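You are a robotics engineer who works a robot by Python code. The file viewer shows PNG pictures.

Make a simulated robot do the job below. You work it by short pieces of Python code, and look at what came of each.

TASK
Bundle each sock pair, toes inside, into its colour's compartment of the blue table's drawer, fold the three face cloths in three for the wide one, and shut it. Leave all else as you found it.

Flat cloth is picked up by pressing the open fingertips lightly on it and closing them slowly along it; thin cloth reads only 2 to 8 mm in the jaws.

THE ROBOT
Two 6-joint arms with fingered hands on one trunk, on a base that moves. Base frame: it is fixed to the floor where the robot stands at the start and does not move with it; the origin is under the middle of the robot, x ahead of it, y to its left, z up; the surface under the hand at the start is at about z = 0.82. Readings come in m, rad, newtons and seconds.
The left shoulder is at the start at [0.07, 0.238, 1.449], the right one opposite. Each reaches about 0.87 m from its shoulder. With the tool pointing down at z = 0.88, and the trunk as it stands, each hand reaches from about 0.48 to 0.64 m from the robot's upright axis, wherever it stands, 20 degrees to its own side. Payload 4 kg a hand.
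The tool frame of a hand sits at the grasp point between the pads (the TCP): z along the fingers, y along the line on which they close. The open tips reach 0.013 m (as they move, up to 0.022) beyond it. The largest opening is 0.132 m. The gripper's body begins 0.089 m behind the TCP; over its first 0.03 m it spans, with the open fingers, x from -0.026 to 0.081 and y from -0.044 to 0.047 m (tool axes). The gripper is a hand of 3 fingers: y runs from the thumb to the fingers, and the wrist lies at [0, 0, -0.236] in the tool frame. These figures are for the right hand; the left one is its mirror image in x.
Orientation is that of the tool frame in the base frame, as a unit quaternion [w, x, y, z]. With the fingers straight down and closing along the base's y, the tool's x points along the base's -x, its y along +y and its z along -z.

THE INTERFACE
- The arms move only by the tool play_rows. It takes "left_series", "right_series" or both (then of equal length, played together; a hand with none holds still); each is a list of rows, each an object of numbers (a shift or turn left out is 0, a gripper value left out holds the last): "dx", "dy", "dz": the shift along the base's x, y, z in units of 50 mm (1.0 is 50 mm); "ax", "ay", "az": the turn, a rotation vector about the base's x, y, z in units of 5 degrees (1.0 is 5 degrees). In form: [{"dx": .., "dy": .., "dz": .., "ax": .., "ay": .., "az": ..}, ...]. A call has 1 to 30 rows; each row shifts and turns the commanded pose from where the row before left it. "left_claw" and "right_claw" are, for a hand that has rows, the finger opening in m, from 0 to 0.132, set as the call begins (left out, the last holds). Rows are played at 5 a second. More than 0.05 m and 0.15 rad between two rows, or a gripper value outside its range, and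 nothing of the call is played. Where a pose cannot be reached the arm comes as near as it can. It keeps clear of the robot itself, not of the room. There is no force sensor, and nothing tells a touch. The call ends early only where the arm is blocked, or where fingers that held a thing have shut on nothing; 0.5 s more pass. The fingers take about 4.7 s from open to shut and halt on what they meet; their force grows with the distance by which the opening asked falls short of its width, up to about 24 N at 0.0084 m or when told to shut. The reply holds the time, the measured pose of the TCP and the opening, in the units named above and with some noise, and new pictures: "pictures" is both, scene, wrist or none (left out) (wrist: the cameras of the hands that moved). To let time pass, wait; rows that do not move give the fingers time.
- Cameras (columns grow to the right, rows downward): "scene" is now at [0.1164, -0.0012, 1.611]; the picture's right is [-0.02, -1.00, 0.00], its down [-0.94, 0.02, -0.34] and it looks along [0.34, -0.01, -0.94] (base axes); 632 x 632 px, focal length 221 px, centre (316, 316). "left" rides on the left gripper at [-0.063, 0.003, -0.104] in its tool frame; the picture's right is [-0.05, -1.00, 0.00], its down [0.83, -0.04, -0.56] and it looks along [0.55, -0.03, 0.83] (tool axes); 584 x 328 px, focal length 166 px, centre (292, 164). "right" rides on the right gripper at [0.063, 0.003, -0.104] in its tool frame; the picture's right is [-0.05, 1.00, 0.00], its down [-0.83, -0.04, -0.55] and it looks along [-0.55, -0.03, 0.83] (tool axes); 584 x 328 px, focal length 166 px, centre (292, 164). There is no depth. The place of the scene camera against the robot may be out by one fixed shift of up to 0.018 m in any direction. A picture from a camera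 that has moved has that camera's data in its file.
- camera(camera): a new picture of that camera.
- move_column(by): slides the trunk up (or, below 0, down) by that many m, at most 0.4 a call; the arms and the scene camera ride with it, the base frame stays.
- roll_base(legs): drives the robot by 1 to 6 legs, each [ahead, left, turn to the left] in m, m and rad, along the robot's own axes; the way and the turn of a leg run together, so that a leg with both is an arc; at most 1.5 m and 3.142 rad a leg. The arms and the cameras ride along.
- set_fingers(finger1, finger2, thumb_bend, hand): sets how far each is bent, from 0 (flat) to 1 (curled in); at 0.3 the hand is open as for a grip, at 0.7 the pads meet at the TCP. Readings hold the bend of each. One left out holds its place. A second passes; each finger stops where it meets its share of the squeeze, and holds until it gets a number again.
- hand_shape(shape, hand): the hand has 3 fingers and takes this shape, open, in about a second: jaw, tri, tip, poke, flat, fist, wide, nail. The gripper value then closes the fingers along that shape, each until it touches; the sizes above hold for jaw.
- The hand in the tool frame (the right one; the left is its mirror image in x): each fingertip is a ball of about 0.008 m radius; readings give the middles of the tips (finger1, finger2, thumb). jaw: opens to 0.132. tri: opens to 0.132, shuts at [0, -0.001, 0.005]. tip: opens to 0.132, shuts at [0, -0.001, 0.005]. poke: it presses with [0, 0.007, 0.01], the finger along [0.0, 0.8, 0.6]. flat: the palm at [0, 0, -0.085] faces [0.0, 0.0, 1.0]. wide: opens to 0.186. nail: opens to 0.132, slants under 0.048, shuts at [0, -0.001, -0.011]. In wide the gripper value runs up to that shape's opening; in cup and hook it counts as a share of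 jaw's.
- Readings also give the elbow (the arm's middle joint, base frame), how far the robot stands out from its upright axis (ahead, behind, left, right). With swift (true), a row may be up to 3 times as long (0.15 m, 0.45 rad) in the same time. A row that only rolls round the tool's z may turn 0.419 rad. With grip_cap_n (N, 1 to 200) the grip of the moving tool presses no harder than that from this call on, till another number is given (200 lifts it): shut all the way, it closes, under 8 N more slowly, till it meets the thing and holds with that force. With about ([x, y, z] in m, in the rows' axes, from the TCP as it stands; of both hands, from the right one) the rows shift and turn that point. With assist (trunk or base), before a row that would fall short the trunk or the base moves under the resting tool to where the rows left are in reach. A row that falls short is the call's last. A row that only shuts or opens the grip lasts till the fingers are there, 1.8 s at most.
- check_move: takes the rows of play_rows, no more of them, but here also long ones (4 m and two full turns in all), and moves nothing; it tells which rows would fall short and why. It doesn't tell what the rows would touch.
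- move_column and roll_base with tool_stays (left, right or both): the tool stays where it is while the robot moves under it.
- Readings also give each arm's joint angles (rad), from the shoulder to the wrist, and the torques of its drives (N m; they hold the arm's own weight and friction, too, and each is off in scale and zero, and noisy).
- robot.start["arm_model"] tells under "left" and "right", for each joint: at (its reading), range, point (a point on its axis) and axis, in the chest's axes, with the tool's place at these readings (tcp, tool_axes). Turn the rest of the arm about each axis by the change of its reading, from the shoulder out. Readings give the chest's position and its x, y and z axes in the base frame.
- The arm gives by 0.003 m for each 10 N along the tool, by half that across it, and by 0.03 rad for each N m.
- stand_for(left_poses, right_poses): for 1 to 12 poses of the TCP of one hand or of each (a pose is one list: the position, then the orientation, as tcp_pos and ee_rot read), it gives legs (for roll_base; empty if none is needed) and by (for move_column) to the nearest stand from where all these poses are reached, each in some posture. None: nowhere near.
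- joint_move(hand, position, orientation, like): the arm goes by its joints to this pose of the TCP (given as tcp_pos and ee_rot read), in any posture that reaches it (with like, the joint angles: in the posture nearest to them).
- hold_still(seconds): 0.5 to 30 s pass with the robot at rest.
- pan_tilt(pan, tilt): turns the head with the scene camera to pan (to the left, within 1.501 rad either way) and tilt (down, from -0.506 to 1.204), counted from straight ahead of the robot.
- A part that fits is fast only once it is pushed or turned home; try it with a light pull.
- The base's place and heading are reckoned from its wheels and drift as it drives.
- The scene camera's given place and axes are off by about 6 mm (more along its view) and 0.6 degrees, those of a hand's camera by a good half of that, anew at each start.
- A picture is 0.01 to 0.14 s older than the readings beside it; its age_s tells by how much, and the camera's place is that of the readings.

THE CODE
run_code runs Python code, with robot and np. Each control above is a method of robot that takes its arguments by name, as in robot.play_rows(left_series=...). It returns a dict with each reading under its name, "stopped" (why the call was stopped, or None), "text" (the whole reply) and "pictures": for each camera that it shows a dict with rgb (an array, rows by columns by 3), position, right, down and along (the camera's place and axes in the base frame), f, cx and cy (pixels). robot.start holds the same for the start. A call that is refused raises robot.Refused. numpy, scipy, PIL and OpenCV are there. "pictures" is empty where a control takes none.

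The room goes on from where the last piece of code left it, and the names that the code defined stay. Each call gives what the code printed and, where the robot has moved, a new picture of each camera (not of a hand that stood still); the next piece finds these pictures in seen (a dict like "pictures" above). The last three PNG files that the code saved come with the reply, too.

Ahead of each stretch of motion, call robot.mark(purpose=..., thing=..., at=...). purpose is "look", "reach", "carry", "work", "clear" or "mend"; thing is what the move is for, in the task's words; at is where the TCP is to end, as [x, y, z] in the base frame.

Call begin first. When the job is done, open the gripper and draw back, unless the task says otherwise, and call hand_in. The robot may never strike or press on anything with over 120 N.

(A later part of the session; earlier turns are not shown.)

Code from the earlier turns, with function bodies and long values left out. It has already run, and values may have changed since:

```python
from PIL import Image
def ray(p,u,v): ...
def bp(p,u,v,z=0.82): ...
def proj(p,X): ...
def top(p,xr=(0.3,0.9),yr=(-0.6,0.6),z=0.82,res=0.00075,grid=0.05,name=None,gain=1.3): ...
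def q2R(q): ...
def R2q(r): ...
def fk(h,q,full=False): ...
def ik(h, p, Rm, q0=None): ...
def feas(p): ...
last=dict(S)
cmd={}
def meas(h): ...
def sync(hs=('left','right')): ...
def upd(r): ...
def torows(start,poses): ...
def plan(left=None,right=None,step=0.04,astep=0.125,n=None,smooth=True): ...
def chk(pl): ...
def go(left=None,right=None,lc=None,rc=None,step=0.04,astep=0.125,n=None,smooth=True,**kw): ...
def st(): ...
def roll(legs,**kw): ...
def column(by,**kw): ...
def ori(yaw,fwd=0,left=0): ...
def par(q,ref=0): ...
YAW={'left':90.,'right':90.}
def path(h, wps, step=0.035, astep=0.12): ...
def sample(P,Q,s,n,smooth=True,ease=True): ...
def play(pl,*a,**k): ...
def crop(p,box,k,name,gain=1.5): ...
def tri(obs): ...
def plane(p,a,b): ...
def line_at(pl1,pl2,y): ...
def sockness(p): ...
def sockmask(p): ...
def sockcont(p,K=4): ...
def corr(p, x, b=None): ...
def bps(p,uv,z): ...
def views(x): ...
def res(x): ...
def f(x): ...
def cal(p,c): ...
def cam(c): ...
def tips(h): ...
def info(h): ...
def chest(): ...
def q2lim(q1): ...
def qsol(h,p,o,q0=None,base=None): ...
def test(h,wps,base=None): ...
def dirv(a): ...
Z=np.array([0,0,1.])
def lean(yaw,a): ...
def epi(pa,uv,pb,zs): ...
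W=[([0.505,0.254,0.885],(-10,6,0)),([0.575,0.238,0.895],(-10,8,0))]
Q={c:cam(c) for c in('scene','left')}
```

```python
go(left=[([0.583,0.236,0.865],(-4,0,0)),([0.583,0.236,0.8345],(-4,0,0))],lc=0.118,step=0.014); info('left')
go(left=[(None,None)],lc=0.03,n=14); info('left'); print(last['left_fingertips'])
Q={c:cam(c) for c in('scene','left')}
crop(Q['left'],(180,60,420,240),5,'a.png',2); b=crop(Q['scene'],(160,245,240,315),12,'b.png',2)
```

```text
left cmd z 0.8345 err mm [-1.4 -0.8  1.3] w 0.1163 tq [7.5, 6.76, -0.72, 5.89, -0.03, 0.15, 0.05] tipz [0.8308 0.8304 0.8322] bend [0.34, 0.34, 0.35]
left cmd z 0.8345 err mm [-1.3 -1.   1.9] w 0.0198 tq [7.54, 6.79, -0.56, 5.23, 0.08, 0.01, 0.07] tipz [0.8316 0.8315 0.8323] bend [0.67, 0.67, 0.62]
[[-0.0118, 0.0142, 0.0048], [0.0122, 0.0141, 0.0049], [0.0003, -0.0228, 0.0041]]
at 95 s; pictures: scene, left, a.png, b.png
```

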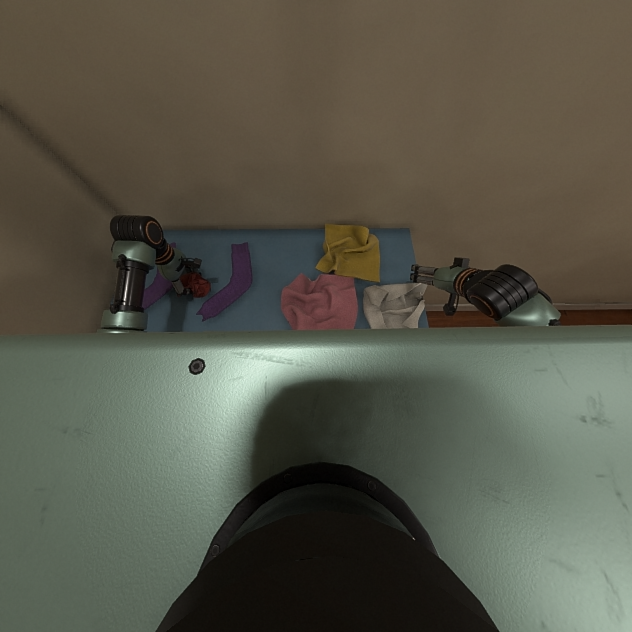

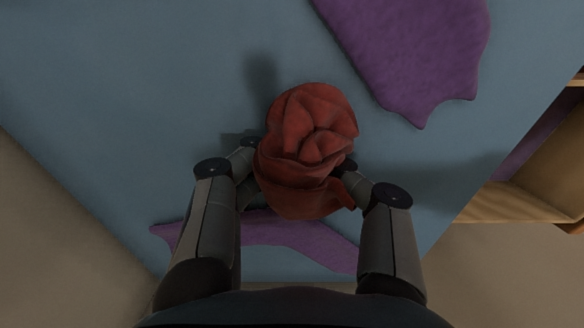

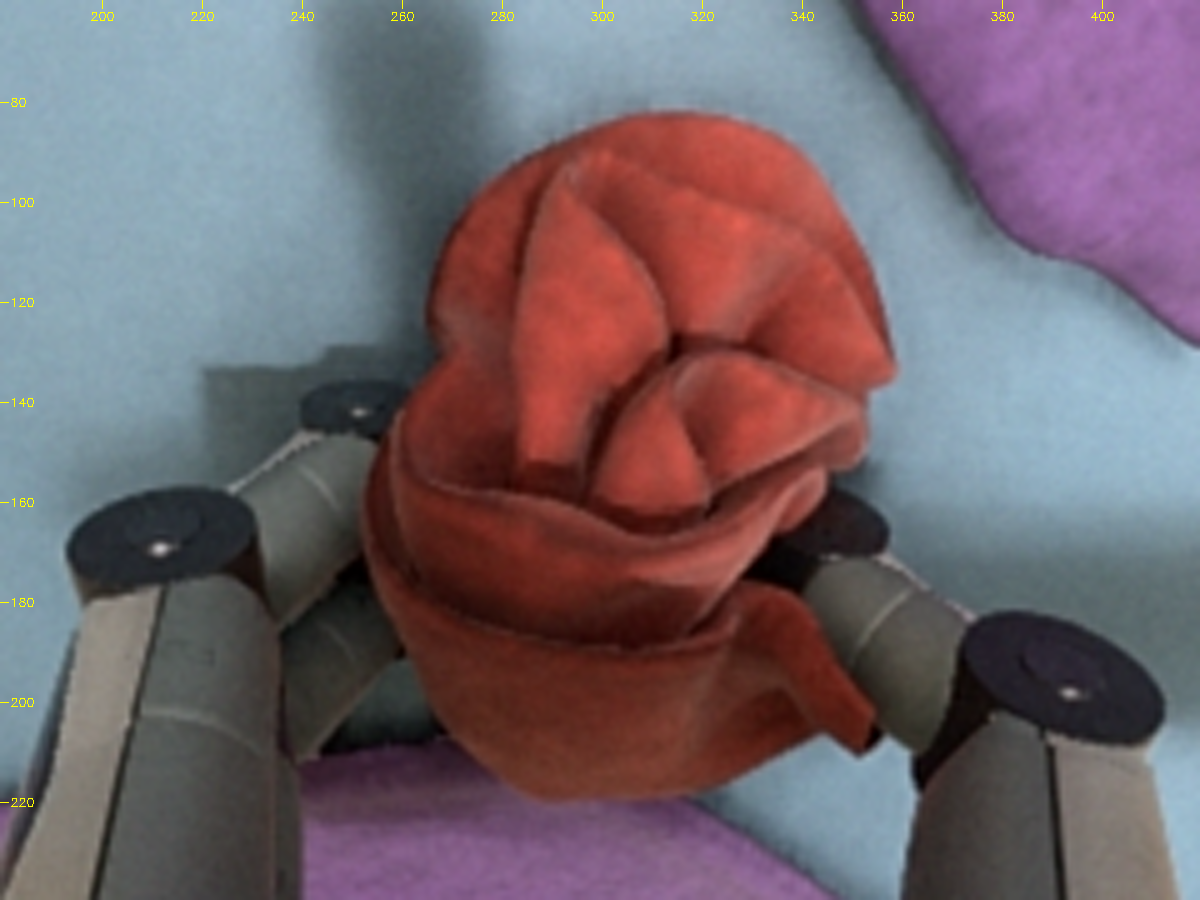

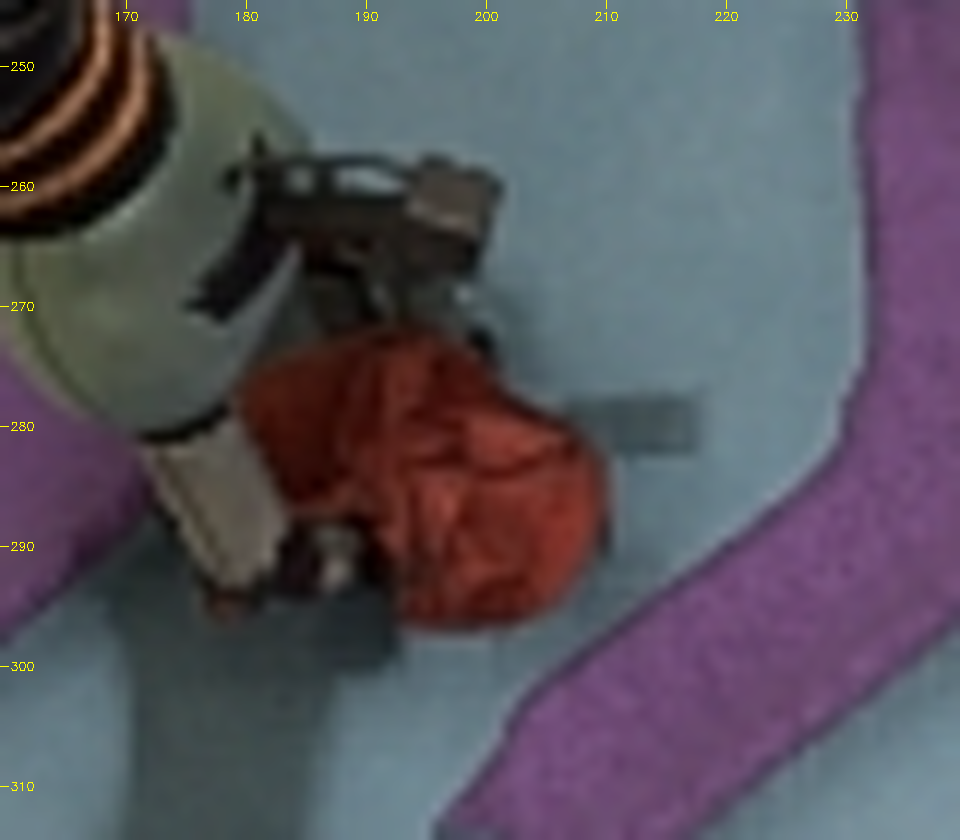

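```python
W=[([0.575,0.233,0.875],(-4,3,0)),([0.44,0.16,0.885],(-2,8,0)),([0.32,0.105,0.85],(0,6,0)),([0.30,0.102,0.745],(0,0,0))]
test('left',W+[([0.30,0.102,0.70],(0,0,0))])
pl=plan(left=W,step=0.028)
if chk(pl):
    robot.mark(purpose='carry',thing='red sock bundle',at=[0.30,0.102,0.705])
    play(pl); info('left')
    Q={c:cam(c) for c in('scene','left')}
    top(Q['left'],xr=(0.12,0.5),yr=(-0.08,0.3),z=0.688,res=0.0005,name='a.png',gain=1.8)
```

```text
ok  [0.575 0.233 0.875] (-4, 3, 0) [ 0.1   0.55  0.    1.81  0.57 -1.82  0.06] 0.0
ok  [0.44  0.16  0.885] (-2, 8, 0) [-0.43  0.68  0.    2.38  0.57 -1.68  0.44] 0.0
NO  [0.32  0.105 0.85 ] (0, 6, 0) [-0.82  0.21  0.    2.51  0.13 -1.59  0.17] 0.0079
ok  [0.3   0.102 0.745] (0, 0, 0) [-0.78  0.08  0.    2.19  0.06 -1.41  0.05] 0.0
ok  [0.3   0.102 0.7  ] (0, 0, 0) [-0.74  0.06  0.    2.03  0.05 -1.29  0.03] 0.0
CHECK: left hand would fall short: row 11, 12 (row 11: joint 3 at its end (1 is at the shoulder); short by 0.01 m and 0.0 rad; another posture of the arm reaches the last pose; with assist the robot looks for a place from which the rows are in reach)
at 95 s; pictures: scene
```

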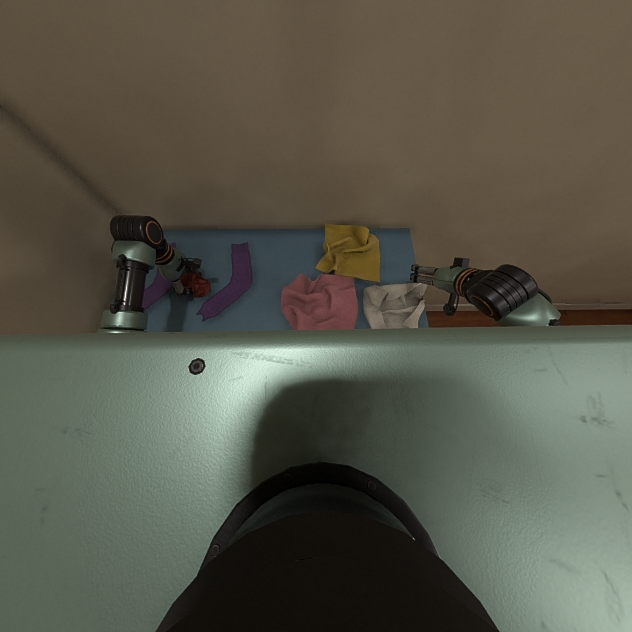

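```python
W=[([0.572,0.233,0.872],(-4,3,0)),([0.43,0.165,0.868],(-2,0,0)),([0.33,0.11,0.838],(0,-3,0)),([0.30,0.102,0.745],(0,0,0))]
test('left',W)
pl=plan(left=W,step=0.028)
if chk(pl):
    robot.mark(purpose='carry',thing='red sock bundle',at=[0.30,0.102,0.705])
    play(pl); info('left')
    Q={c:cam(c) for c in('scene','left')}
    top(Q['left'],xr=(0.12,0.5),yr=(-0.08,0.3),z=0.688,res=0.0005,name='a.png',gain=1.8)
```

```text
ok  [0.572 0.233 0.872] (-4, 3, 0) [ 0.09  0.56  0.    1.82  0.57 -1.81  0.06] 0.0
ok  [0.43  0.165 0.868] (-2, 0, 0) [-0.35  0.59  0.    2.28  0.57 -1.83  0.35] 0.0
ok  [0.33  0.11  0.838] (0, -3, 0) [-0.66  0.21  0.    2.43  0.18 -1.81  0.16] 0.0
ok  [0.3   0.102 0.745] (0, 0, 0) [-0.78  0.08  0.    2.19  0.06 -1.41  0.05] 0.0
left cmd z 0.7450 err mm [-1.  -0.2  1.2] w 0.0194 tq [-4.1, 0.31, -0.7, 6.11, -0.04, -0.07, 0.01] tipz [0.7414 0.7413 0.7422] bend [0.67, 0.67, 0.62]
at 99 s; pictures: scene, left, a.png
```

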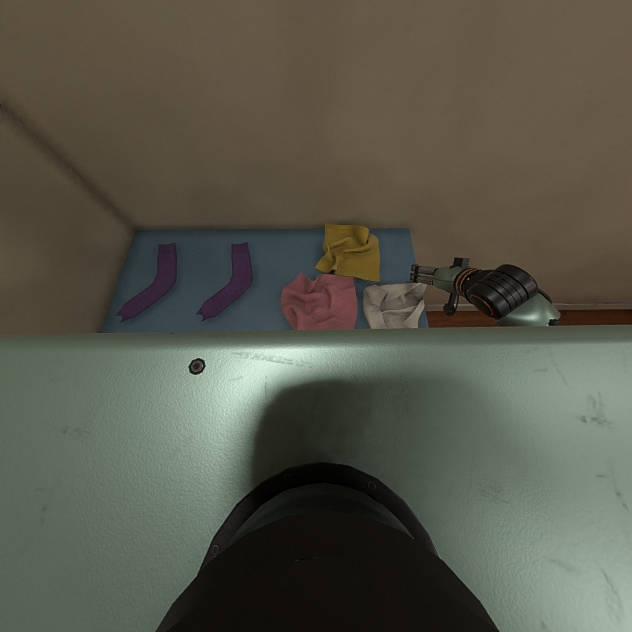

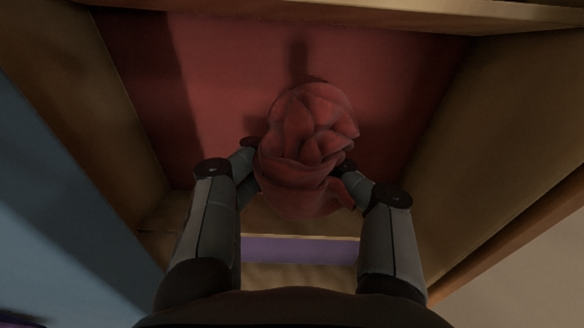

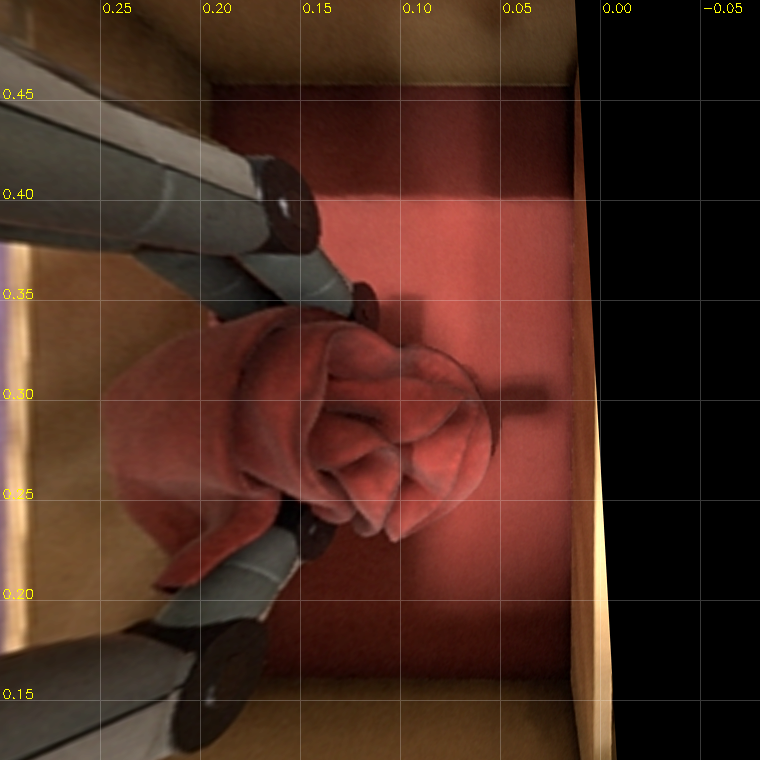

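```python
go(left=[([0.30,0.108,0.7045],None)],step=0.014); info('left')
robot.mark(purpose='clear',thing='red sock bundle',at=[0.30,0.108,0.78])
go(left=[(None,None)],lc=0.10,n=13); info('left')
Q={c:cam(c) for c in('left',)}
crop(Q['left'],(180,60,420,240),5,'a.png',2.6);
```

```text
left cmd z 0.7045 err mm [ 0.  -0.3  1.5] w 0.0194 tq [-4.79, 1.61, -0.74, 5.55, 0.06, 0.14, 0.11] tipz [0.7012 0.7012 0.7018] bend [0.67, 0.67, 0.62]
left cmd z 0.7045 err mm [-0.2 -0.3  1.6] w 0.0996 tq [-4.07, 1.05, -0.48, 5.58, 0.04, 0.05, 0.07] tipz [0.7011 0.7012 0.7013] bend [0.4, 0.4, 0.39]
at 104 s; pictures: scene, left, a.png
```

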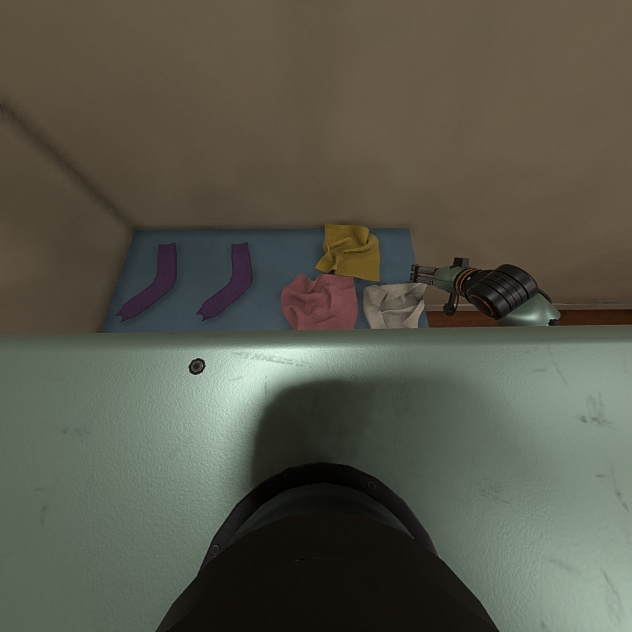

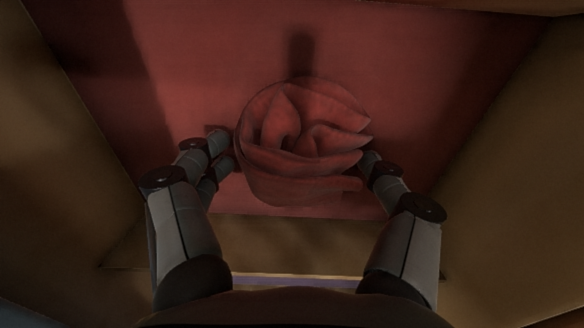

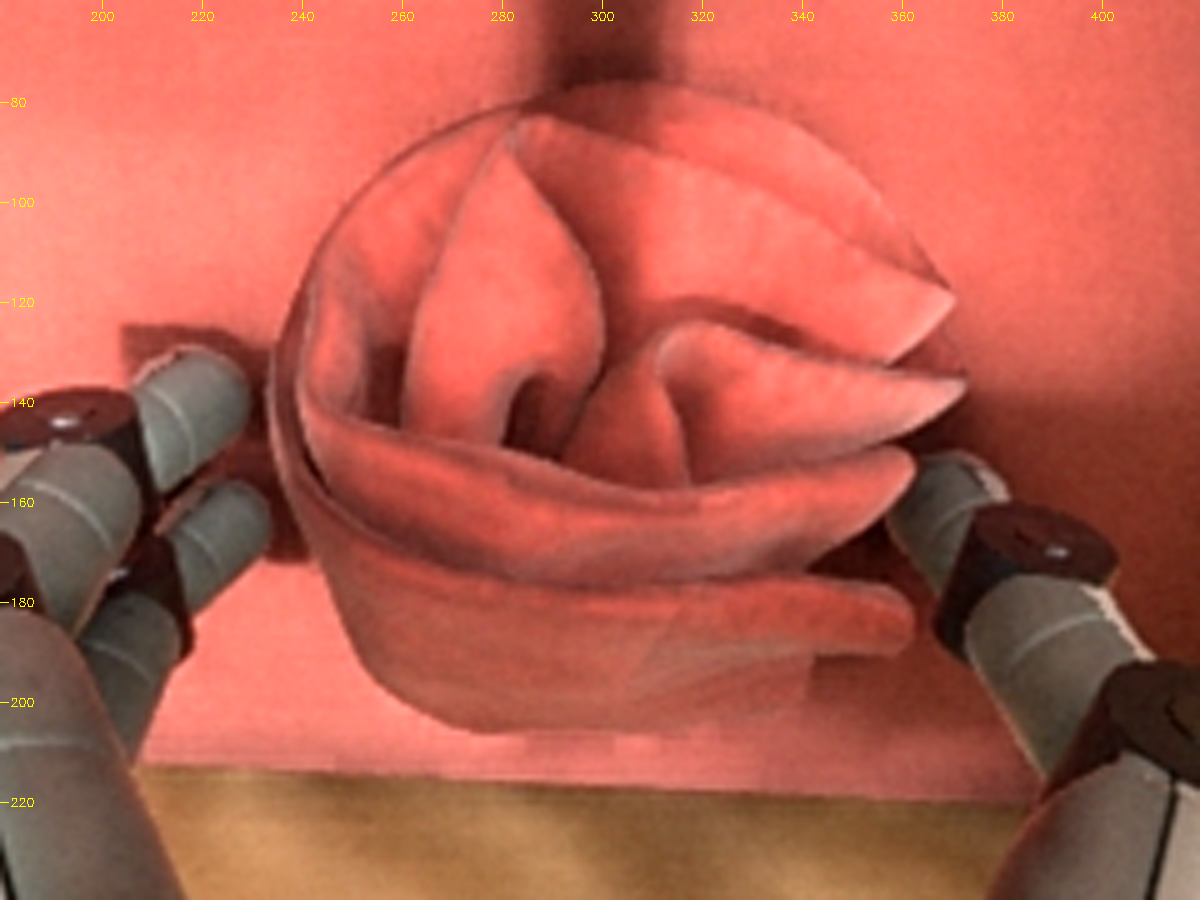

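```python
W=[([0.296,0.109,0.72],None),([0.296,0.112,0.80],None),([0.315,0.175,0.84],(-5,0,0))]
test('left',W)
go(left=W,lc=0.112,step=0.022); info('left')
Q={c:cam(c) for c in('left',)}
top(Q['left'],xr=(0.2,0.4),yr=(0.0,0.22),z=0.71,res=0.00025,name='a.png',gain=2.2); print(Q['left']['position'])
```

```text
Traceback (most recent call last):
  File "code46", line 3, in <module>
    test('left',W)
    ~~~~^^^^^^^^^^
  File "code24", line 16, in test
    ok,q,e=qsol(h,p,o,q,base); print('ok ' if ok else 'NO ',np.round(p,3),o,q,e)
           ~~~~^^^^^^^^^^^^^^
  File "code24", line 9, in qsol
    Rm=(ori(*o) if not isinstance(o,R) else o).as_matrix()
        ~~~^^^^
TypeError: ori() argument after * must be an iterable, not NoneType
at 104 s; pictures: none, as the robot has not moved
```

```python
W=[([0.296,0.109,0.72],(0,0,0)),([0.296,0.112,0.80],(0,0,0)),([0.315,0.175,0.84],(-5,0,0))]
test('left',W)
go(left=W,lc=0.112,step=0.022); info('left')
Q={c:cam(c) for c in('left',)}
top(Q['left'],xr=(0.2,0.4),yr=(0.0,0.22),z=0.71,res=0.00025,name='a.png',gain=2.2); print(Q['left']['position'])
```

```text
ok  [0.296 0.109 0.72 ] (0, 0, 0) [-0.77  0.11  0.    2.1   0.08 -1.33  0.06] 0.0
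ok  [0.296 0.112 0.8  ] (0, 0, 0) [-0.84  0.21  0.    2.38  0.14 -1.54  0.15] 0.0
ok  [0.315 0.175 0.84 ] (-5, 0, 0) [-0.92  1.06  0.    2.44  0.59 -1.28  0.68] 0.0
left cmd z 0.8400 err mm [-0.6 -0.4  1.2] w 0.1094 tq [-1.9, 5.78, -0.56, 4.66, 0.1, 0.14, 0.08] tipz [0.8363 0.8365 0.8374] bend [0.36, 0.36, 0.37]
[0.3152 0.1067 0.9492]
at 106 s; pictures: scene, left, a.png
```

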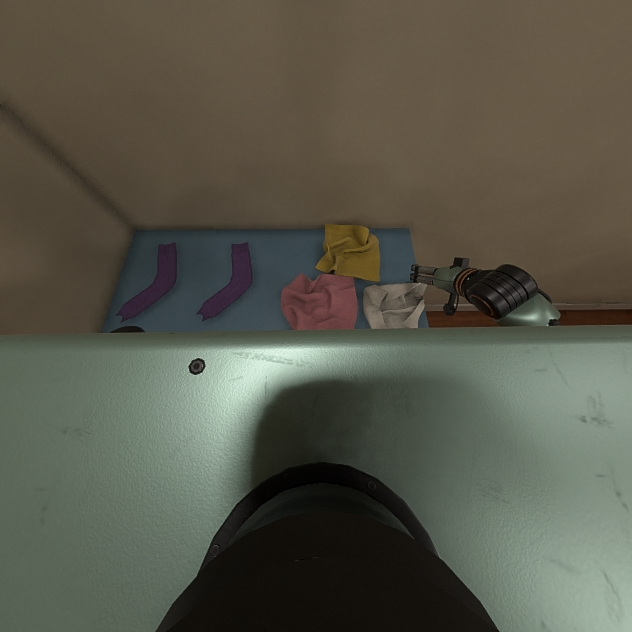

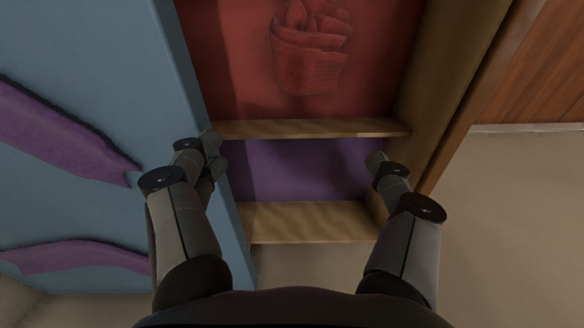

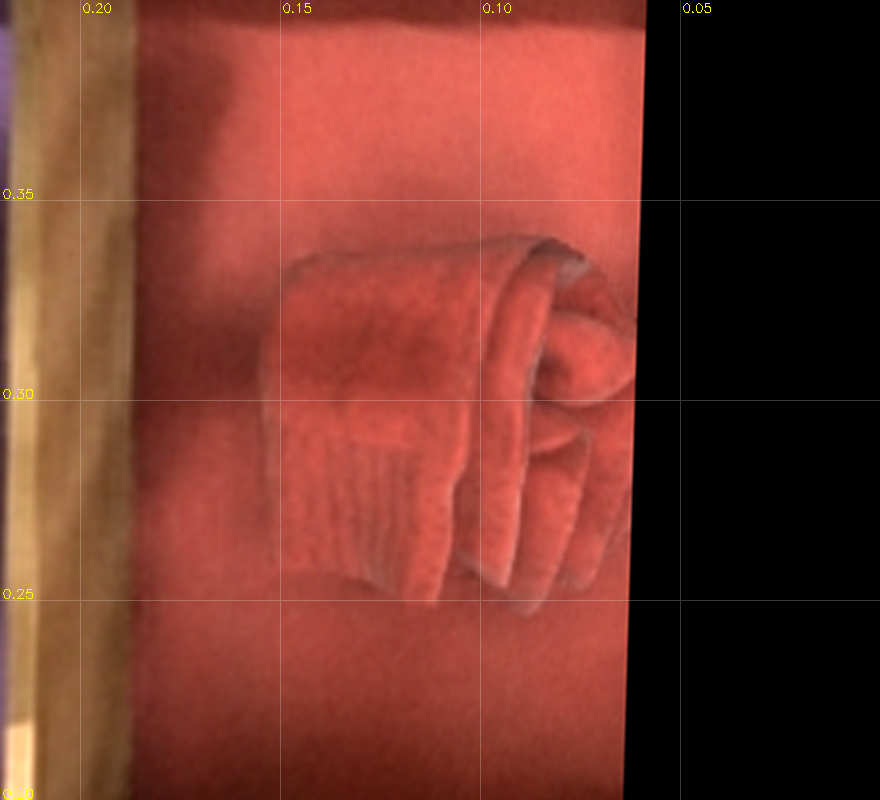

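```python
Q={c:cam(c) for c in('scene','left')}
top(Q['scene'],xr=(0.42,0.84),yr=(-0.02,0.56),z=0.825,res=0.0005,name='a.png',gain=1.7)
top(Q['left'],xr=(0.3,0.84),yr=(0.1,0.6),z=0.821,res=0.0006,name='b.png',gain=1.7)
crop(Q['left'],(0,200,300,328),4,'c.png',2);
```

```text
at 106 s; pictures: a.png, b.png, c.png
```

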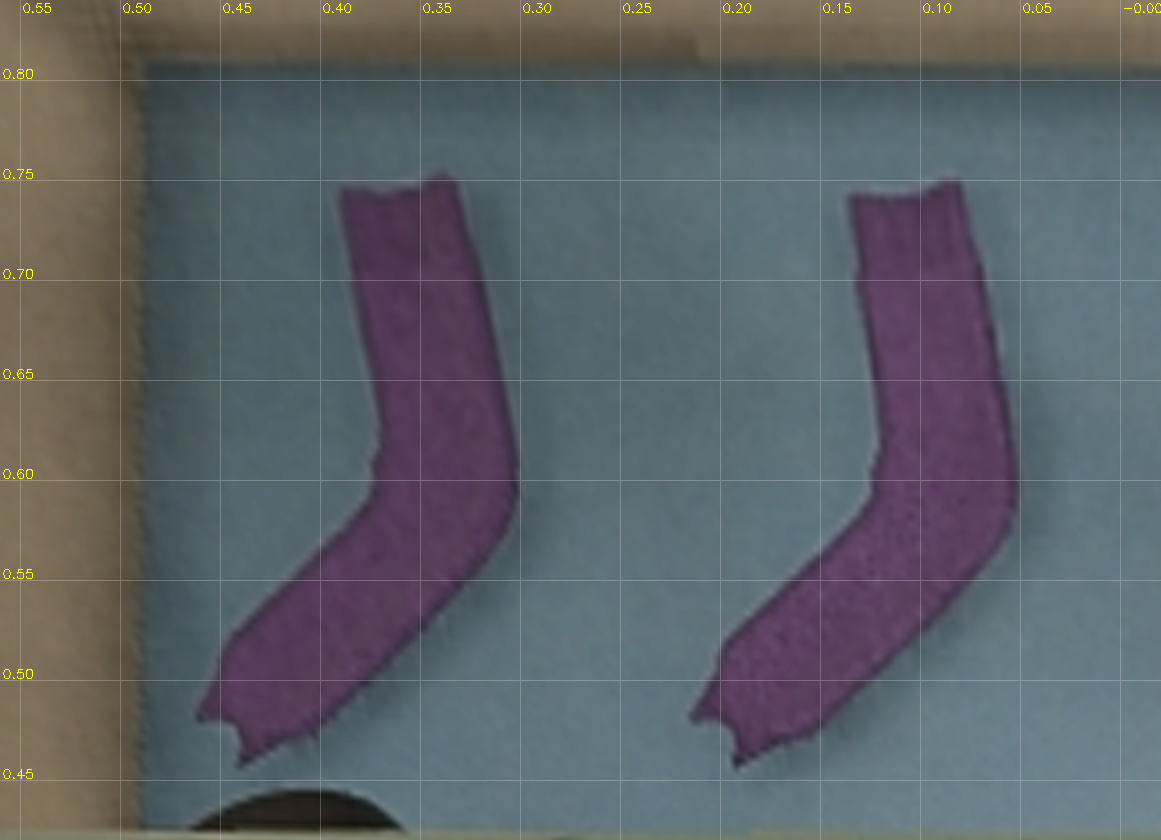

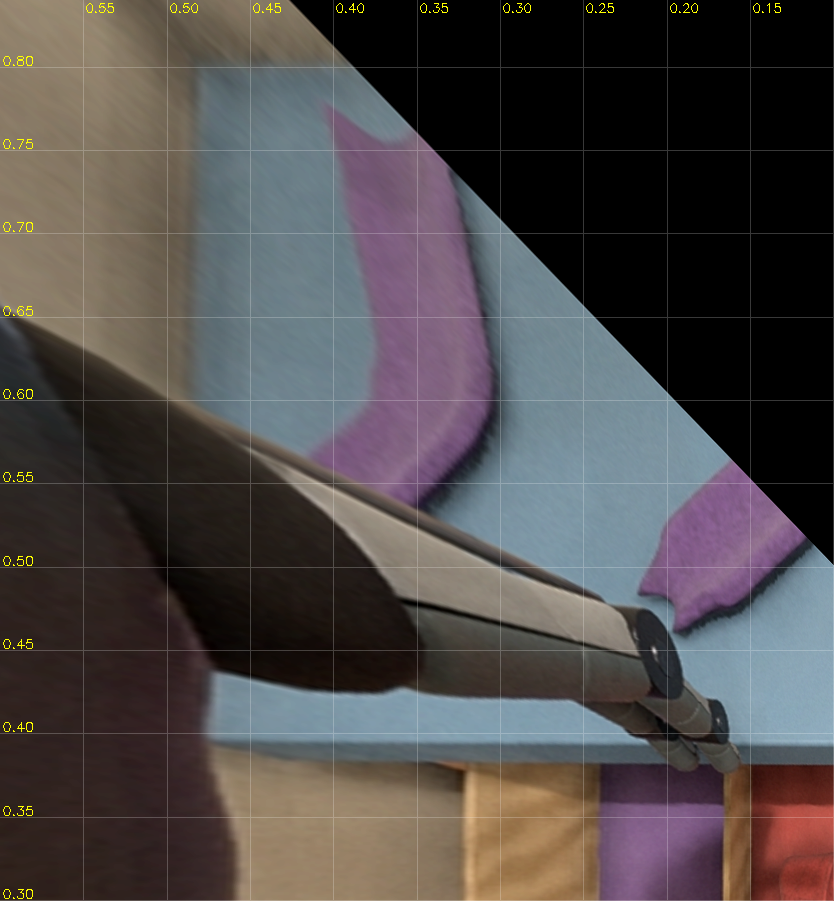

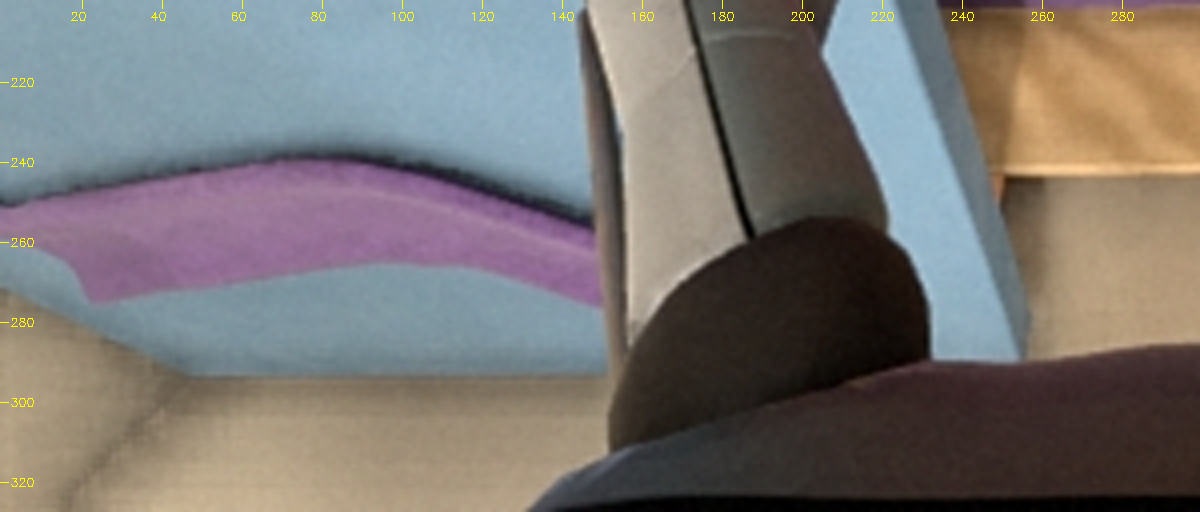

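```python
c=np.array([0.5125,0.409,0.8335]); o=(-35,1.5,2)
W=[([0.35,0.21,0.875],(-10,3,2)),([0.49,0.39,0.87],(-32,2,3)),(c+Z*0.012,o),(c,o)]
test('left',W)
robot.mark(purpose='reach',thing='purple sock',at=c.tolist())
pl=plan(left=W[:3],step=0.028); r=play(pl,lc=0.046,pictures='wrist'); info('left')
top(cal(r['pictures']['left'],'left'),xr=(0.42,0.65),yr=(0.28,0.52),z=0.825,res=0.0004,name='a.png',gain=1.7); print(tips('left').round(3))
```

```text
NO  [0.35  0.21  0.875] (-10, 3, 2) [-0.94  1.57  0.    2.45  0.69 -1.09  0.97] 0.0135
ok  [0.49 0.39 0.87] (-32, 2, 3) [-0.79  1.78  0.    1.75  1.51 -0.74 -0.25] 0.0
ok  [0.512 0.409 0.846] (-35, 1.5, 2) [-1.1   2.07  0.    1.55  2.03 -0.46 -0.58] 0.0
NO  [0.512 0.409 0.834] (-35, 1.5, 2) [-1.15  2.11  0.    1.53  2.09 -0.41 -0.61] 0.0016
CHECK: left hand would fall short: row 2, 3, 4, 5, 6, 7, 8, 9, 10, 11 (row 2: the arm can't take that pose from this posture; short by 0.021 m and 0.035 rad; another posture of the arm reaches the last pose; with assist the robot looks for a place from which the rows are in reach)
Traceback (most recent call last):
  File "code49", line 6, in <module>
    pl=plan(left=W[:3],step=0.028); r=play(pl,lc=0.046,pictures='wrist'); info('left')
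                                      ~~~~^^^^^^^^^^^^^^^^^^^^^^^^^^^^^^
  File "code9", line 36, in play
    r=_play(pl,*a,**k)
  File "code7", line 68, in play
    if check and not chk(pl): raise RuntimeError('not in reach')
                              ^^^^^^^^^^^^^^^^^^^^^^^^^^^^^^^^^^
RuntimeError: not in reach
at 106 s; pictures: scene
```

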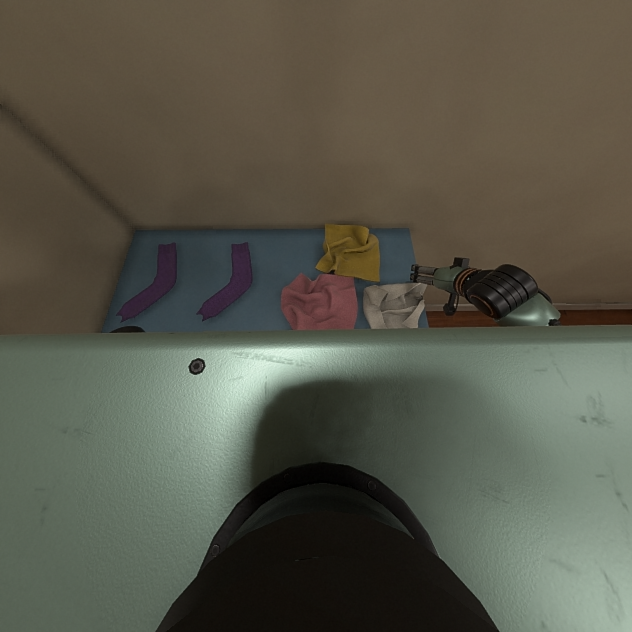

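```python
def test(h,wps,base=None):
    q=np.array(last[h+'_joint angles']); o0=None
    for p,o in wps:
        o=o0 if o is None else o
        if o is None: o=tuple(par(cmd[h][1],YAW[h]))
        o0=o
        q=np.array(q); q[1]=min(q[1],0.6)
        ok,q,e=qsol(h,p,o,q,base); print('ok ' if ok and q[1]<1.25 else 'NO ',np.round(p,3),np.round(o,1),q,e)
W=[([0.345,0.17,0.858],(-6,-4,0)),([0.44,0.23,0.868],(-15,-3,2)),([0.505,0.385,0.865],(-32,0,3)),(c+Z*0.012,o),(c,o)]
test('left',W)
pl=plan(left=W[:4],step=0.028); r=play(pl,lc=0.046,pictures='wrist'); info('left')
top(cal(r['pictures']['left'],'left'),xr=(0.42,0.65),yr=(0.28,0.52),z=0.825,res=0.0004,name='a.png',gain=1.7); print(tips('left').round(3))
```

```text
ok  [0.345 0.17  0.858] [-6 -4  0] [-0.67  0.87  0.    2.41  0.69 -1.59  0.5 ] 0.0
ok  [0.44  0.23  0.868] [-15  -3   2] [-0.34  0.88  0.    2.15  0.81 -1.69  0.18] 0.0
ok  [0.505 0.385 0.865] [-32   0   3] [-0.22  1.12  0.    1.68  1.05 -1.41 -0.45] 0.0
ok  [0.512 0.409 0.846] [-35.    1.5   2. ] [-0.17  1.07  0.    1.55  1.04 -1.36 -0.62] 0.0
ok  [0.512 0.409 0.834] [-35.    1.5   2. ] [-0.16  1.03  0.    1.53  1.   -1.37 -0.65] 0.0
left cmd z 0.8455 err mm [-0.7 -0.3  0.7] w 0.0467 tq [4.17, 14.01, -0.65, 2.83, 0.1, 0.12, 0.1] tipz [0.8407 0.8418 0.8422] bend [0.56, 0.56, 0.56]
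[[0.532 0.381 0.841]
 [0.545 0.4   0.842]
 [0.485 0.427 0.842]]
at 110 s; pictures: scene, left, a.png
```

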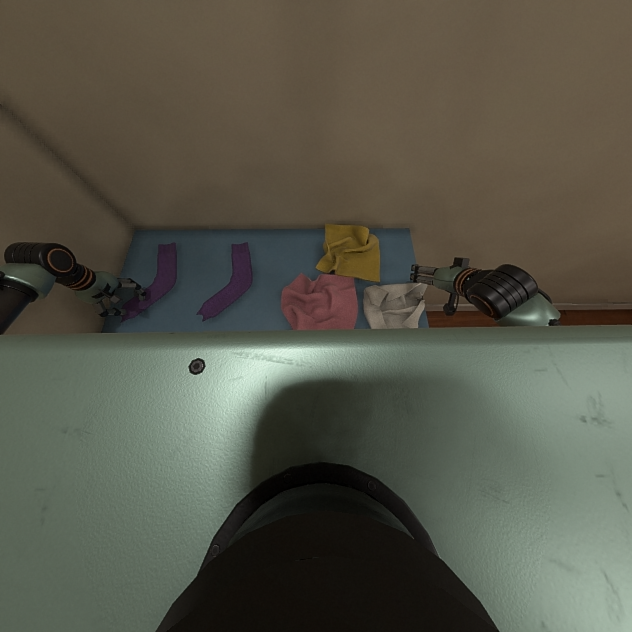

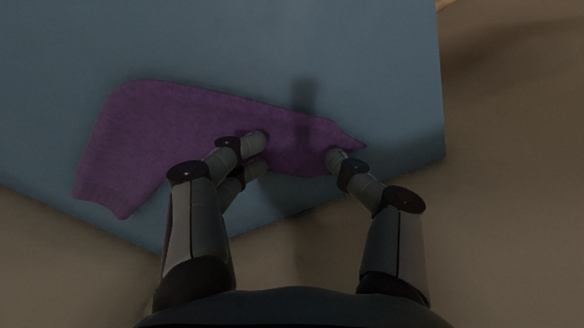

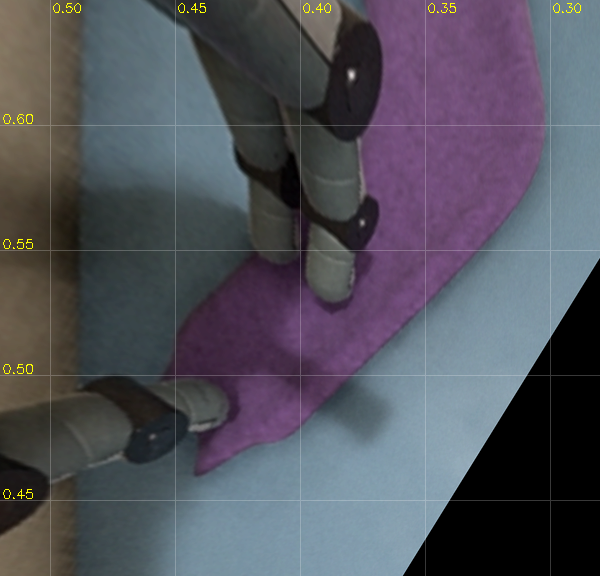

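```python
c=np.array([0.516,0.408,0.8335])
go(left=[(c,(-35,1,1.5))],n=3); info('left')
r=go(left=[(c,None)],lc=0.0,n=9,pictures='wrist'); info('left'); print(last['left_fingertips'])
crop(r['pictures']['left'],(150,60,450,240),4,'a.png',2);
```

```text
left cmd z 0.8335 err mm [-0.2 -0.7  2. ] w 0.0467 tq [4.72, 12.41, -0.49, 2.58, 0.04, 0.09, 0.03] tipz [0.8292 0.8308 0.8317] bend [0.57, 0.56, 0.56]
left cmd z 0.8335 err mm [-0.3 -1.   2.8] w 0.0 tq [3.59, 12.13, -0.48, 2.26, 0.08, 0.07, 0.06] tipz [0.8306 0.8304 0.8317] bend [0.71, 0.71, 0.7]
[[-0.012, 0.0049, 0.0053], [0.012, 0.0044, 0.0063], [0.0012, -0.0077, 0.0047]]
at 116 s; pictures: scene, left, a.png
```

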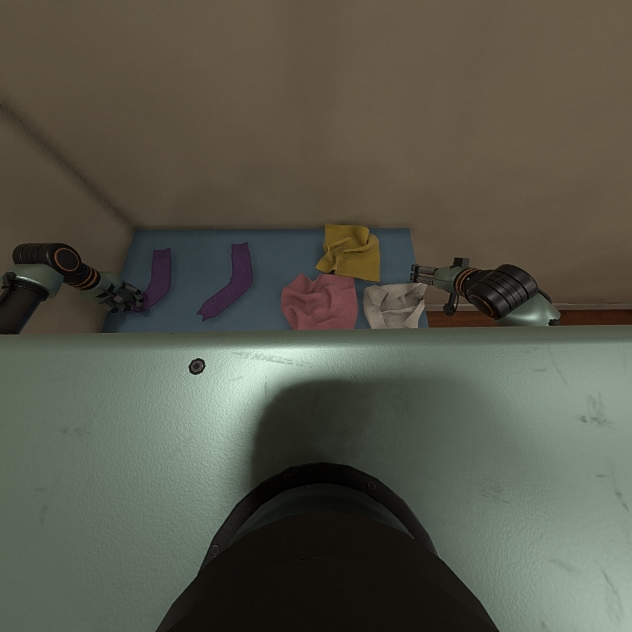

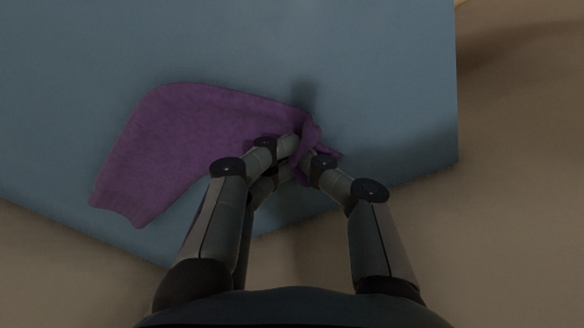

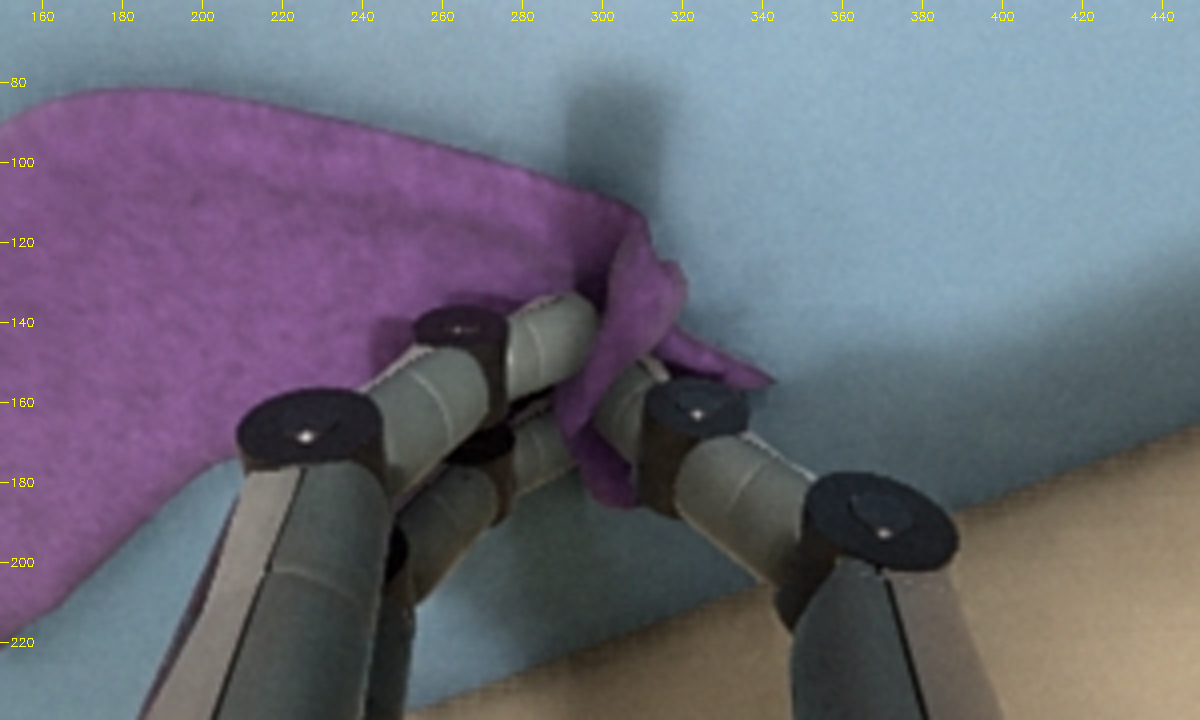

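```python
W=[([0.545,0.392,0.878],(-34,5,1)),([0.645,0.32,1.02],(-28,22,-2)),([0.70,0.24,1.09],(-25,32,-8)),([0.736,0.085,1.08],(-23,34,-13))]
test('left',W)
robot.mark(purpose='carry',thing='purple sock',at=[0.533,0.15,0.843])
go(left=W,step=0.022); info('left')
Q={c:cam(c) for c in('scene','left')}
a=crop(Q['left'],(270,50,440,200),5,None,2); b=crop(Q['scene'],(165,160,265,285),6,None,2)
Image.fromarray(np.hstack([a,b])).save('a.png')
```

```text
ok  [0.545 0.392 0.878] [-34   5   1] [-0.11  1.08  0.    1.61  1.05 -1.4  -0.56] 0.0
ok  [0.645 0.32  1.02 ] [-28  22  -2] [ 0.17  1.07  0.    1.82  1.07 -1.47 -0.27] 0.0
ok  [0.7  0.24 1.09] [-25  32  -8] [ 0.41  0.82  0.    1.89  0.94 -1.61 -0.16] 0.0
ok  [0.736 0.085 1.08 ] [-23  34 -13] [ 0.51  0.19  0.    1.93  0.42 -1.81 -0.21] 0.0
left cmd z 1.0800 err mm [-0.2 -0.8  0.7] w 0.0 tq [12.28, 2.73, -0.57, 4.46, 0.25, 0.67, 0.1] tipz [1.0791 1.0785 1.0724] bend [0.71, 0.71, 0.7]
at 123 s; pictures: scene, left, a.png
```

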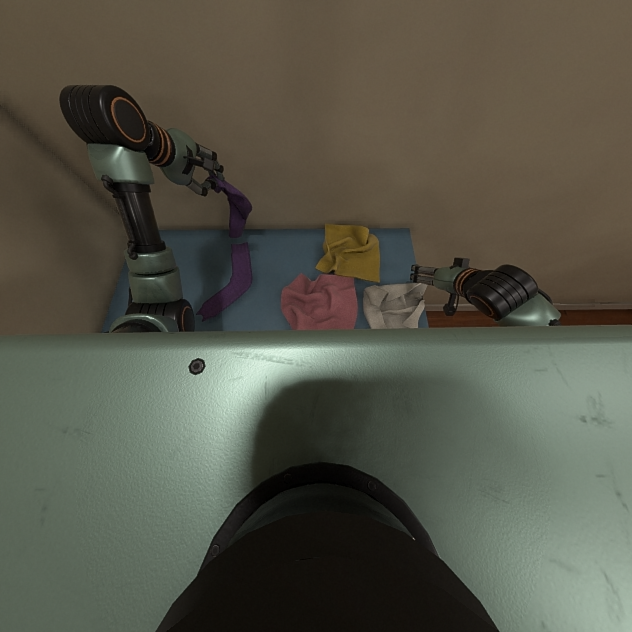

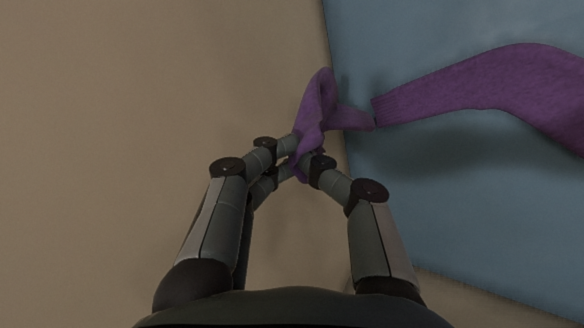

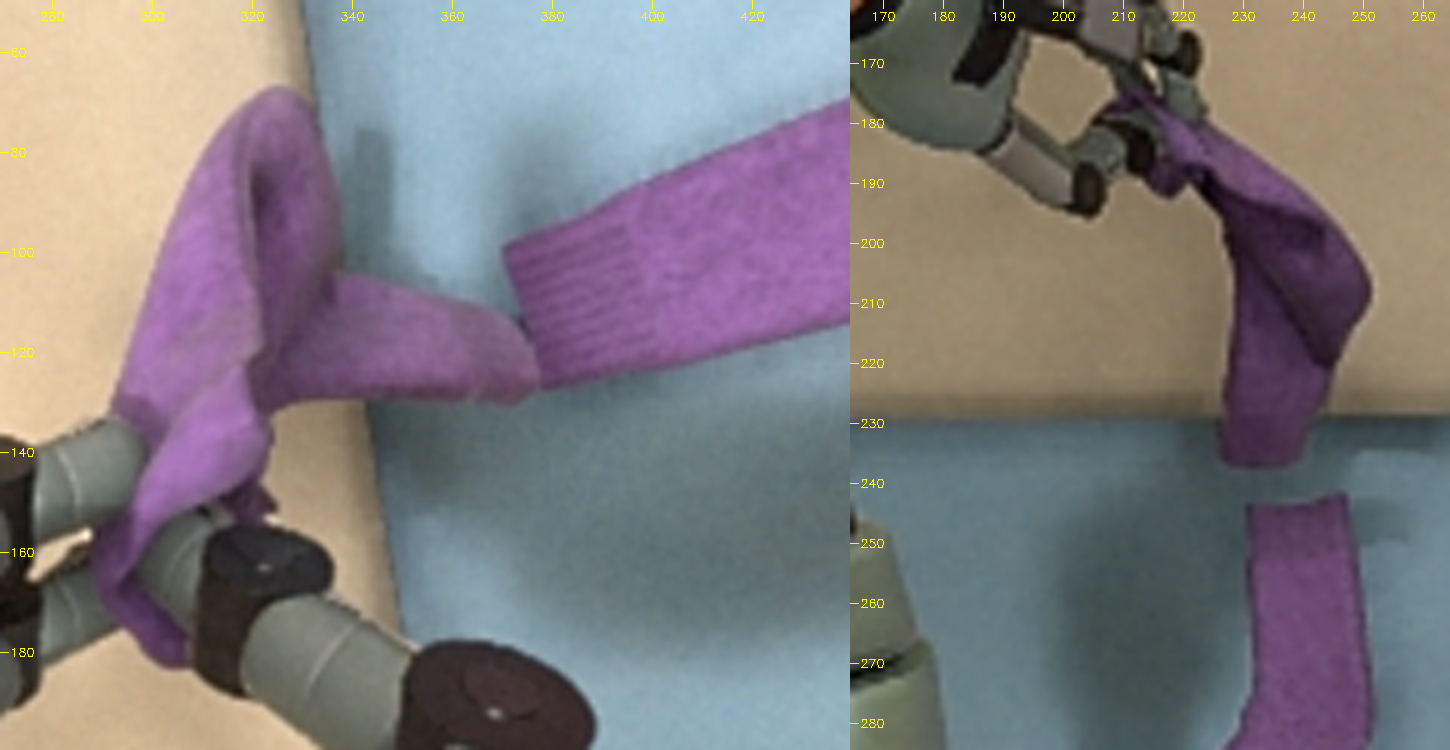

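```python
Q={c:cam(c) for c in('scene','left')}
a=crop(Q['left'],(270,50,440,200),5,None,2); b=crop(Q['scene'],(165,160,265,285),6,None,2)
Image.fromarray(np.hstack([a,b])).save('a.png')
epi(Q['scene'],(233,237),Q['left'],[0.83,0.84,0.85,0.86,0.87])
```

```text
0.83 [0.767 0.13  0.83 ] [362.7 127.1]
0.84 [0.759 0.125 0.84 ] [365.3 125.8]
0.85 [0.75  0.121 0.85 ] [368.1 124.4]
0.86 [0.742 0.117 0.86 ] [371.3 122.9]
0.87 [0.734 0.112 0.87 ] [374.7 121.3]
at 124 s; pictures: a.png
```

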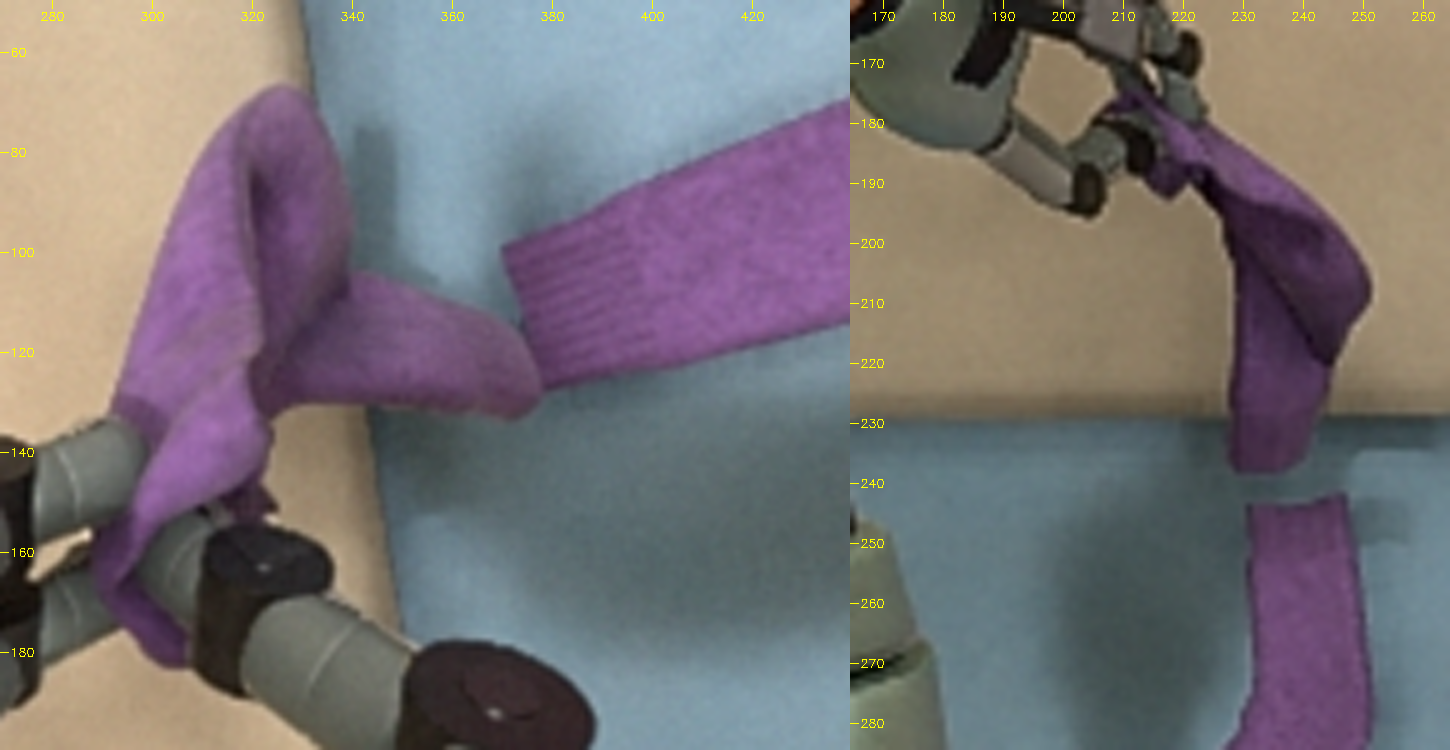

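```python
W=[([0.757,0.083,1.052],(-23,34,-13)),([0.722,0.083,1.022],(-23,31,-12)),([0.635,0.096,0.943],(-26,18,-8))]
test('left',W)
go(left=W,step=0.016); info('left')
Q={c:cam(c) for c in('scene','left')}
a=crop(Q['left'],(180,30,440,220),4,'a.png',2); b=crop(Q['scene'],(160,200,300,330),6,'b.png',2)
```

```text
ok  [0.757 0.083 1.052] [-23  34 -13] [ 0.5   0.17  0.    1.83  0.38 -1.71 -0.26] 0.0
ok  [0.722 0.083 1.022] [-23  31 -12] [ 0.4   0.17  0.    1.92  0.37 -1.74 -0.25] 0.0
ok  [0.635 0.096 0.943] [-26  18  -8] [ 0.19  0.18  0.    2.    0.34 -1.86 -0.31] 0.0
left cmd z 0.9430 err mm [-0.9 -0.9  0.2] w 0.0 tq [9.07, 3.33, -0.52, 5.42, 0.19, 0.32, 0.12] tipz [0.9397 0.9389 0.9362] bend [0.71, 0.71, 0.7]
at 127 s; pictures: scene, left, a.png, b.png
```

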